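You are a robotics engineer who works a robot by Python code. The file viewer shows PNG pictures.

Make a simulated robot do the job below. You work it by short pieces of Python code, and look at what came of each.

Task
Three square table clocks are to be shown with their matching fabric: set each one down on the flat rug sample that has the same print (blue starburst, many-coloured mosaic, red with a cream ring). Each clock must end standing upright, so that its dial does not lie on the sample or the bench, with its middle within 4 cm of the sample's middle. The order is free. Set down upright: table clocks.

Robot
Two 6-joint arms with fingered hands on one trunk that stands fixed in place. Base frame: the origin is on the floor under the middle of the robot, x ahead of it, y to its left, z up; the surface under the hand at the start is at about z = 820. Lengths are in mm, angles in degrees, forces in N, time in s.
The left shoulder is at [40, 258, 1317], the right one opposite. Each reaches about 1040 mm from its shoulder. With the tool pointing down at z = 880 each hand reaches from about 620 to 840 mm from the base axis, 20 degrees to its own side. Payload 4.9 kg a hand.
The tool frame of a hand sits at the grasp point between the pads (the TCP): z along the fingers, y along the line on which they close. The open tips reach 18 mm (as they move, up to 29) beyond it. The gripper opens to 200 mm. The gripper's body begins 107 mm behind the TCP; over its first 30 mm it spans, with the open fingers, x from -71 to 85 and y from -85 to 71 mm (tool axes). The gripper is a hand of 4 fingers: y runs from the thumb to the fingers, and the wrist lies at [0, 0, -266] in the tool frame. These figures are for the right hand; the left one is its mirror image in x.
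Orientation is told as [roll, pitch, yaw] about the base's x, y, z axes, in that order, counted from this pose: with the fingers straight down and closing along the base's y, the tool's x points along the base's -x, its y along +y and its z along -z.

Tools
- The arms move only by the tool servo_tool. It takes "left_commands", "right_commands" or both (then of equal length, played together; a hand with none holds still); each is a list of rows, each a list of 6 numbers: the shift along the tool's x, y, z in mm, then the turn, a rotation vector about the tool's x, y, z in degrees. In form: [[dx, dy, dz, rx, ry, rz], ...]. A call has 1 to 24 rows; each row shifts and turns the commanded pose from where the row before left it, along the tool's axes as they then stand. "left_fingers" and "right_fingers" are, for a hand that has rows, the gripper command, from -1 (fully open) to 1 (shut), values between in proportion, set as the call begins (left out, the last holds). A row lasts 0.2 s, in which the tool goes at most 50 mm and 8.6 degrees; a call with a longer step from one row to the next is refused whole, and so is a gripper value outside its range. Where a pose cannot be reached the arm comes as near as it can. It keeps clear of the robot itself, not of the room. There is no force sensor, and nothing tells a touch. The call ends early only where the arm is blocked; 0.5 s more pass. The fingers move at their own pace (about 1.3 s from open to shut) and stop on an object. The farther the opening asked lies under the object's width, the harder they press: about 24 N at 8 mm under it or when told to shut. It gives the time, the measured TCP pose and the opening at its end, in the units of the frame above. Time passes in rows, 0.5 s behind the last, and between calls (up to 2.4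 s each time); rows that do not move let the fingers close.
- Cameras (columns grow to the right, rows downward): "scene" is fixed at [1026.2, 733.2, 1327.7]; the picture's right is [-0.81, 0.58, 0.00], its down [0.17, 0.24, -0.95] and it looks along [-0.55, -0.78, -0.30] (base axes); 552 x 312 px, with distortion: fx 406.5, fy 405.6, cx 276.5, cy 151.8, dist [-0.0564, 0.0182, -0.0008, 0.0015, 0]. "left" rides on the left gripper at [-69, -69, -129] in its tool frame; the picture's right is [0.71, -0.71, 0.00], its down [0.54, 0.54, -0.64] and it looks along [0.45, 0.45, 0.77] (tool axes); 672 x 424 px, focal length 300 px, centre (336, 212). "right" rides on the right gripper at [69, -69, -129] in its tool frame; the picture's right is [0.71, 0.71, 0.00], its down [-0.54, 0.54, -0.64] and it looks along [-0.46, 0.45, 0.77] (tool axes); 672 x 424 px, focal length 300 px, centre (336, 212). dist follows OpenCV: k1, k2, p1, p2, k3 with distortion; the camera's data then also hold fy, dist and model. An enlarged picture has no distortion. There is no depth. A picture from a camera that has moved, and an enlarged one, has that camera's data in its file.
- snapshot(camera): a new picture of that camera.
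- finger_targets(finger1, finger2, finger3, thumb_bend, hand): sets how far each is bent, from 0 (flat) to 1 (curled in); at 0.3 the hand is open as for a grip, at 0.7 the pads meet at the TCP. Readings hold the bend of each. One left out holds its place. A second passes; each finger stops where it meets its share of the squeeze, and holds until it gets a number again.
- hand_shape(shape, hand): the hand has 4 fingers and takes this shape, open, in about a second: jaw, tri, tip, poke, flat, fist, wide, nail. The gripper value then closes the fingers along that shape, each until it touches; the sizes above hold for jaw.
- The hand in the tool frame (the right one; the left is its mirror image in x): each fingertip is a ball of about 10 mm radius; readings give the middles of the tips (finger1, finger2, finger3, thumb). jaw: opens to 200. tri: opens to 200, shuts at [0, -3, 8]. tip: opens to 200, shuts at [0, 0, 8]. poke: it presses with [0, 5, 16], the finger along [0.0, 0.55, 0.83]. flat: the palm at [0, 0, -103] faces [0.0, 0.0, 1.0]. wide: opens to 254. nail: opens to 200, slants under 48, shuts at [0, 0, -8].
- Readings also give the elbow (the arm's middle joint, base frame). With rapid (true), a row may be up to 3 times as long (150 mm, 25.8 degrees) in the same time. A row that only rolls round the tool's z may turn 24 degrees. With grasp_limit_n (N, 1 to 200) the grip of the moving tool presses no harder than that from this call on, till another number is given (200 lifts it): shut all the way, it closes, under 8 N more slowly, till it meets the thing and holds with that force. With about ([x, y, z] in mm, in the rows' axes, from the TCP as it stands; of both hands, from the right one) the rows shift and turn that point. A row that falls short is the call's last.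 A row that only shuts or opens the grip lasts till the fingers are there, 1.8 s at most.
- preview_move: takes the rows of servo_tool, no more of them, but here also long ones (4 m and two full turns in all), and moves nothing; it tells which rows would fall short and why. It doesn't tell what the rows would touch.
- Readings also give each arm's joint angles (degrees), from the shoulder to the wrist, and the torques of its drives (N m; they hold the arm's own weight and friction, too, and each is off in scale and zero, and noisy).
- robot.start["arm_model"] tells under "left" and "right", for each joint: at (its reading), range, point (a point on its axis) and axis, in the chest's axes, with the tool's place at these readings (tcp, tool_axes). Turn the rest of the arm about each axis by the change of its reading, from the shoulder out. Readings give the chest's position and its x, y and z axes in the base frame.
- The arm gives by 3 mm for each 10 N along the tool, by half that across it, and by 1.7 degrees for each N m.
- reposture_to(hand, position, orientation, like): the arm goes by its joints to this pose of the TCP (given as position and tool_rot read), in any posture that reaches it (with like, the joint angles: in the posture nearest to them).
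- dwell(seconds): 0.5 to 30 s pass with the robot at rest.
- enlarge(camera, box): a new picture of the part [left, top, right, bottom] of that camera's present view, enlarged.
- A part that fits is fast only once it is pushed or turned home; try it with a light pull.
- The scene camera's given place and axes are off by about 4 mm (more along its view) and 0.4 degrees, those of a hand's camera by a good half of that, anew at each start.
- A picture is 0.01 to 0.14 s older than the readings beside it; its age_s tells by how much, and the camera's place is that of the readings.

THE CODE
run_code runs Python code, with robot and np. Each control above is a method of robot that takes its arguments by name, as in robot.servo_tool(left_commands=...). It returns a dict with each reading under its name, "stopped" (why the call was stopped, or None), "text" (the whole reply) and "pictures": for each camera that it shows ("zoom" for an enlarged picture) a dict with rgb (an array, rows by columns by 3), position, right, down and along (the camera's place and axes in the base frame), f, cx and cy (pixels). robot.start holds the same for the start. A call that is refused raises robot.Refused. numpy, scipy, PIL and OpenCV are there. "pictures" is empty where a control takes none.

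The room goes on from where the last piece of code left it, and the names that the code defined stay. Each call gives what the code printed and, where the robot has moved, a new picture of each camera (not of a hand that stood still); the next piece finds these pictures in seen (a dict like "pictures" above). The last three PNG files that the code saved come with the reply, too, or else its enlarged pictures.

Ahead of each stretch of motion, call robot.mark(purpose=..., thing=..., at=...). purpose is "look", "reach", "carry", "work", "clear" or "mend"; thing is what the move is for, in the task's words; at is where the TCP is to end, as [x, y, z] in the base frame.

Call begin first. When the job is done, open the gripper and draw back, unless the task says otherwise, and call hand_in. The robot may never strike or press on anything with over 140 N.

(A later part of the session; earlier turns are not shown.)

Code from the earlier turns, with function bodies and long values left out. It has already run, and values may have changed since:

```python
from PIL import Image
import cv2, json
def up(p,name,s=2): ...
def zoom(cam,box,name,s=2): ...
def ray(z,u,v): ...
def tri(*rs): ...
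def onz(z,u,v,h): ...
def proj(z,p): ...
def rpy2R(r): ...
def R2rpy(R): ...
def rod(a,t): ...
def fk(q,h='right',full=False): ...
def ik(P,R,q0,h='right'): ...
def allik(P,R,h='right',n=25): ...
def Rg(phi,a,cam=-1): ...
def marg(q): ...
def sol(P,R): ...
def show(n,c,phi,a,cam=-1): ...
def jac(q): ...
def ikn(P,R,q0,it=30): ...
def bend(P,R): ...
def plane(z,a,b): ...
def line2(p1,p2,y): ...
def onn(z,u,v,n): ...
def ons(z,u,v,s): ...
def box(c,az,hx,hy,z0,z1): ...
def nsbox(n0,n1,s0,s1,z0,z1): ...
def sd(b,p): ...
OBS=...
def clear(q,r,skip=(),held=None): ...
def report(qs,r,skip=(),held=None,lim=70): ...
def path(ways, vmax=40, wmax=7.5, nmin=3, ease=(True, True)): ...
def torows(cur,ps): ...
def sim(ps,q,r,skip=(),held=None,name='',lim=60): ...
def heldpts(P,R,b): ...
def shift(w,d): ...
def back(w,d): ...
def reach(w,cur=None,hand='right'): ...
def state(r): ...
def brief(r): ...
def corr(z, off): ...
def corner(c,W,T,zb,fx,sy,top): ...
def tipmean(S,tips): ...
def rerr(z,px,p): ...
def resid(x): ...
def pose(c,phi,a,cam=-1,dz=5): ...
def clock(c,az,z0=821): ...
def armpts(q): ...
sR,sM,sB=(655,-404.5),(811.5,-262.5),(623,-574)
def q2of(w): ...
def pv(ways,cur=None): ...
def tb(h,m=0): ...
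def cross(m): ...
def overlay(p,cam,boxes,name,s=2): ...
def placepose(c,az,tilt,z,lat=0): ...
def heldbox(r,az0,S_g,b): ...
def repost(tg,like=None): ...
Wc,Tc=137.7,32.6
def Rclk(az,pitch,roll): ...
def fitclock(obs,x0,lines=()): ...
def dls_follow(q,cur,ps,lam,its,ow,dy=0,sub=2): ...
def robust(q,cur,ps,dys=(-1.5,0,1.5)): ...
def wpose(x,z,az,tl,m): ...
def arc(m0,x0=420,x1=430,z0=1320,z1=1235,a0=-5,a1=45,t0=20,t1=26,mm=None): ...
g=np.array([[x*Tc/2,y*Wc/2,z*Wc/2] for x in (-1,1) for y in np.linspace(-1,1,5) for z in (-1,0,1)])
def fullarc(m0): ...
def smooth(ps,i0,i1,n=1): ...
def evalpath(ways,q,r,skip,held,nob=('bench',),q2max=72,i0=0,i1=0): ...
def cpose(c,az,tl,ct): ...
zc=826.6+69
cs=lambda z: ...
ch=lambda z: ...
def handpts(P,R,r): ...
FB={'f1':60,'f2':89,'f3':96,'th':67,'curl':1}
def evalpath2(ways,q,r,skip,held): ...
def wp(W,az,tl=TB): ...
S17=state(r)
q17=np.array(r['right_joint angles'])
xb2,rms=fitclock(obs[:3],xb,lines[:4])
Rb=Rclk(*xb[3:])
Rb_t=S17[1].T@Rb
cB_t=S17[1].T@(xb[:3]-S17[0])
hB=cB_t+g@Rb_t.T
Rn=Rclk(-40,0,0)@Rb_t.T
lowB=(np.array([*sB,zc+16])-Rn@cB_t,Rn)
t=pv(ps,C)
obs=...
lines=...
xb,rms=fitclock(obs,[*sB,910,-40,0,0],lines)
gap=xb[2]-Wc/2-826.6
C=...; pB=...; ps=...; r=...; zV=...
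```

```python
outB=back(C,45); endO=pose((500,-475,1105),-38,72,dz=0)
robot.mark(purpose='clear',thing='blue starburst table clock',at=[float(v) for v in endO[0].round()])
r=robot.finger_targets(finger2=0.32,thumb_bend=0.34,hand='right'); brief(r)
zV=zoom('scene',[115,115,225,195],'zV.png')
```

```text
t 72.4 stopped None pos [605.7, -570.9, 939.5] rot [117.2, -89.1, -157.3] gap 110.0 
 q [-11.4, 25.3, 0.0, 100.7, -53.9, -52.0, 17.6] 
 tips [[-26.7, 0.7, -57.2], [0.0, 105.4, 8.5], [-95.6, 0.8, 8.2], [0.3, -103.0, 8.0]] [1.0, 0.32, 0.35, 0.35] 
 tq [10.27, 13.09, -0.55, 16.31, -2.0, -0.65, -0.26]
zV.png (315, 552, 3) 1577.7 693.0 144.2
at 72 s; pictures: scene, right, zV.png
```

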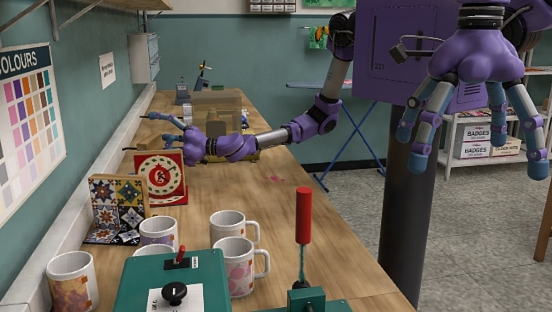

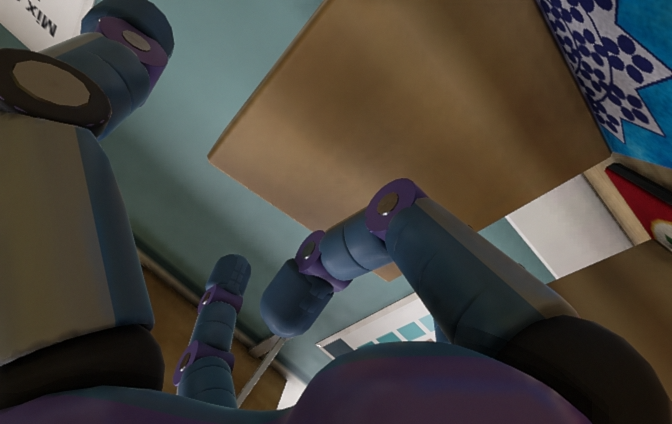

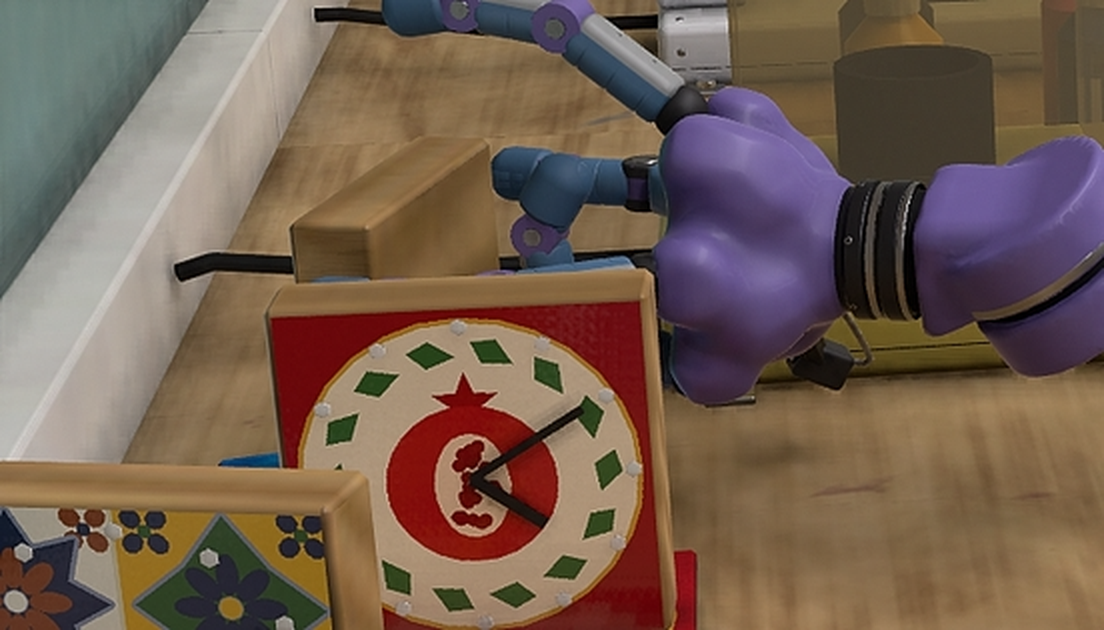

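```python
OBS['blu']=clock((622.5,-572),-40.5,826.6)
q19=np.array(r['right_joint angles'])
FO={'f1':60,'f2':106,'f3':96,'th':103,'curl':1}
mid=shift(back(C,62),[0,0,72])
ps1=path([C,shift(back(C,22),[0,0,24]),mid],vmax=30,ease=(True,False))
qs=sim(ps1,q19,FO,name='out'); c1=min(v[0] for q in qs for v in clear(q,FO).values())
endO=pose((505,-485,1095),-40,82,dz=0)
ps2=path([mid,endO],vmax=28,ease=(False,True))
qs2=sim(ps2,qs[-1],112,name='away'); c2=min(v[0] for q in qs2 for v in clear(q,112).values())
t=pv(ps1+ps2,C); print(t,c1,c2)
if t.startswith('every') and c1>=12 and c2>=20:
    robot.mark(purpose='clear',thing='blue starburst table clock',at=[float(v) for v in endO[0].round()])
    r=robot.servo_tool(right_commands=torows(C,ps1)); brief(r); C=mid
    if r['stopped'] is None:
        r=robot.servo_tool(right_commands=torows(C,ps2),right_fingers=-1); brief(r); C=endO
    zV=zoom('scene',[70,115,235,255],'zV.png')
```

```text
out 5 rows, ik err 0.0
  clear {'bench': (26, 'cam', 0), 'mach': (44, 'th', 0), 'cover': (45, 'th', 4), 'red': (30, 'f2', 2), 'blu': (15, 'f2', 0)}
  qmin [-19.2  25.5   0.  102.1 -52.9 -62.8  10.8] qmax [-12.1  28.6   0.  118.4 -42.1 -52.9  17. ] margin [ 46.8  48.5  25.6 111.1 101.2 155. ] maxstep [2.1 0.9 0.  4.6 3.  2.8 1.8]
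away 6 rows, ik err 0.0
  clear {'cover': (37, 'th', 0), 'blu': (59, 'f1', 0)}
  qmin [-22.7  30.7   0.  123.7 -35.3 -88.5   5.1] qmax [-20.7  39.9   0.  139.8 -12.  -67.5   7.9] margin [ 43.3  53.7   4.2 128.7  75.5 164.1] maxstep [1.1 2.6 0.  5.  6.7 6.1 1.9]
every row is in reach 15 37
t 73.9 stopped None pos [556.0, -530.3, 1013.1] rot [112.0, -89.1, -152.0] gap 110.6 
 q [-19.5, 29.0, 0.0, 118.9, -41.6, -63.0, 10.6] 
 tips [[-26.7, 0.7, -57.2], [0.0, 105.4, 8.5], [-95.6, 0.8, 8.2], [0.2, -104.5, 7.9]] [1.0, 0.32, 0.35, 0.35] 
 tq [7.62, 12.15, -0.34, 15.81, -2.18, -0.28, -0.27]
t 75.6 stopped None pos [506.1, -486.0, 1096.0] rot [0.2, -81.9, -40.1] gap 199.7 
 q [-22.4, 40.7, 0.0, 139.8, -11.3, -88.9, 6.2] 
 tips [[108.7, -0.6, 8.1], [0.5, 110.0, 6.9], [-110.1, -0.8, 7.5], [0.3, -109.2, 7.8]] [0.3, 0.3, 0.3, 0.3] 
 tq [5.72, 13.07, -0.37, 14.49, -2.25, -0.18, -0.39]
zV.png (315, 552, 3) 894.8 553.5 82.1
at 76 s; pictures: scene, right, zV.png
```

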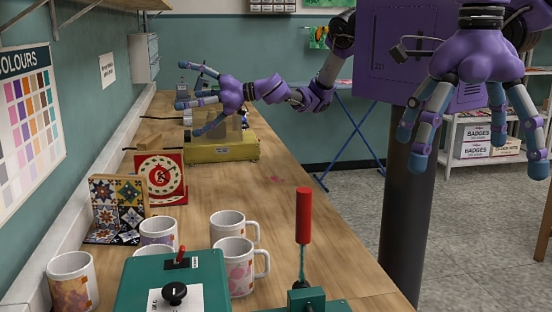

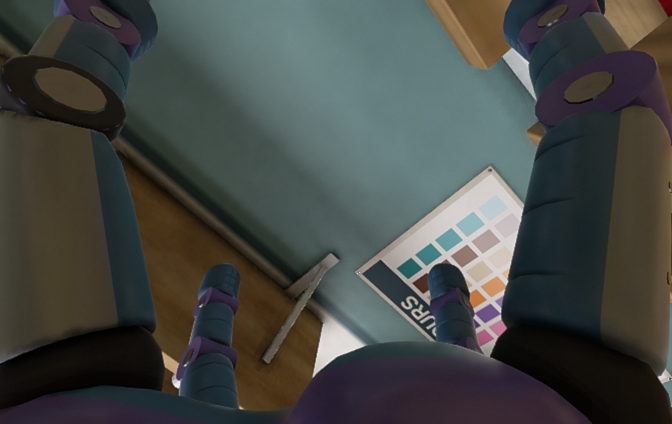

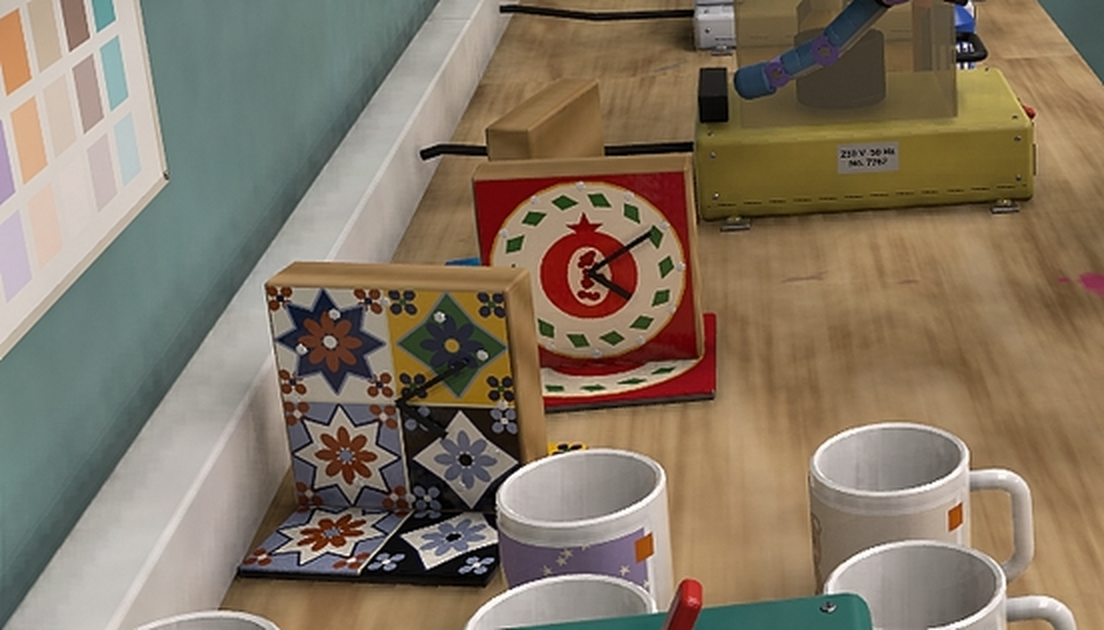

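```python
z=dict(zV); z['rgb']=zV['rgb']
tops={'blue':([(486,128),(527,129),(598,80),(562,77)],sB),'red':([(472,177),(687,166),(692,153),(479,163)],sR),'mosaic':([(266,284),(508,287),(531,266),(294,261)],sM)}
for k,(px,s_) in tops.items():
    P=np.array([onz(cs(zV),*p,826.6+Wc+1.3) for p in px]); c=P.mean(0)[:2]
    print(k,c,'off',round(np.linalg.norm(c-s_),1),'sides',[round(np.linalg.norm(P[i]-P[i-1])) for i in range(4)])
zz=dict(zV); zz.pop('s')
overlay(zz,'s',[clock(sR,64,826.6),clock(sM,50.5,826.6),clock(sB,-40.5,826.6)],'fin.png')
a=robot.start['pictures']['scene']['rgb']; b=robot.snapshot(camera='scene')['pictures']['scene']['rgb']
d=np.abs(cv2.GaussianBlur(a,(3,3),0).astype(int)-cv2.GaussianBlur(b,(3,3),0)).max(2)
Image.fromarray(cv2.resize(np.clip(d*4,0,255).astype(np.uint8),None,fx=2,fy=2)).save('diff.png')
```

```text
blue [ 621.7 -577.8] off 4.0 sides [145, 30, 139, 32]
red [ 652.2 -408.2] off 4.6 sides [31, 138, 30, 140]
mosaic [ 808.  -266.3] off 5.2 sides [36, 135, 33, 138]
at 76 s; pictures: fin.png, diff.png
```

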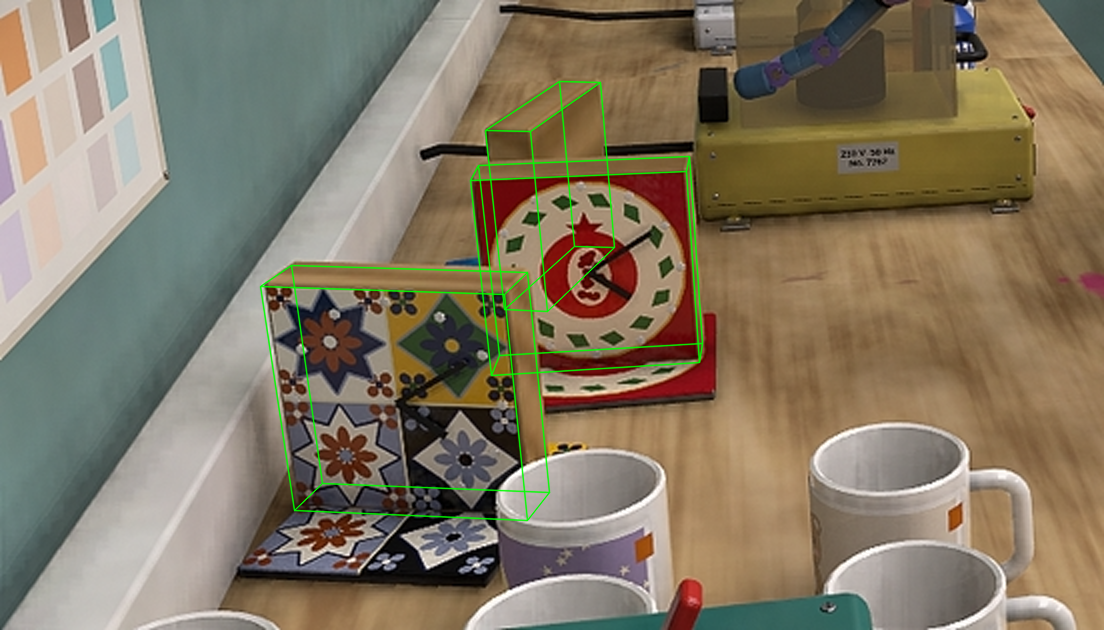

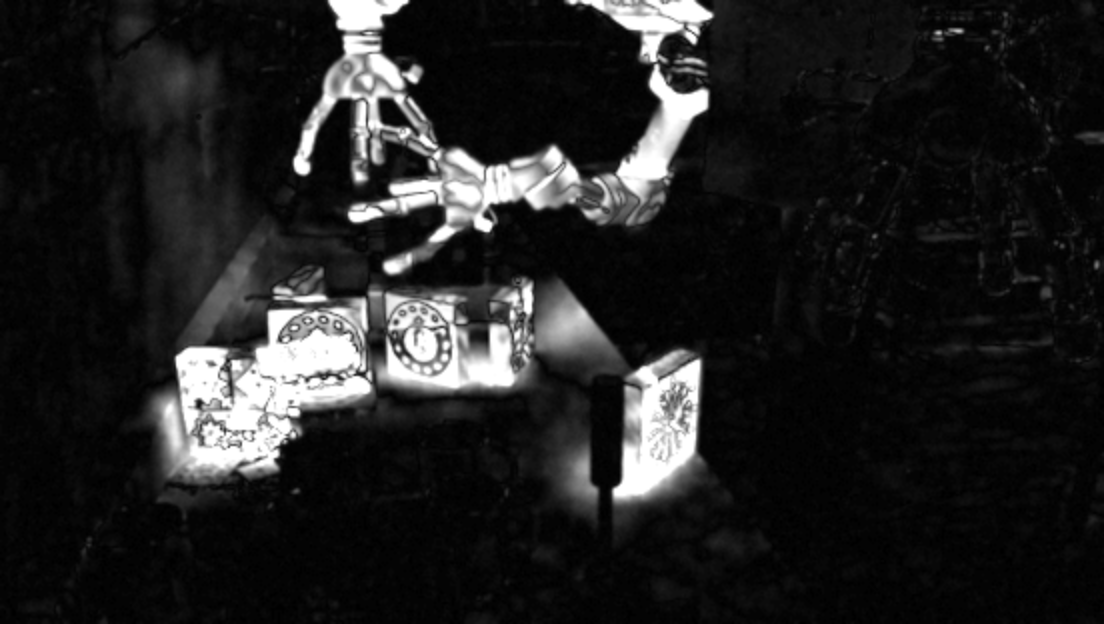

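Request:
hand_in()

```text
Handed in.
```

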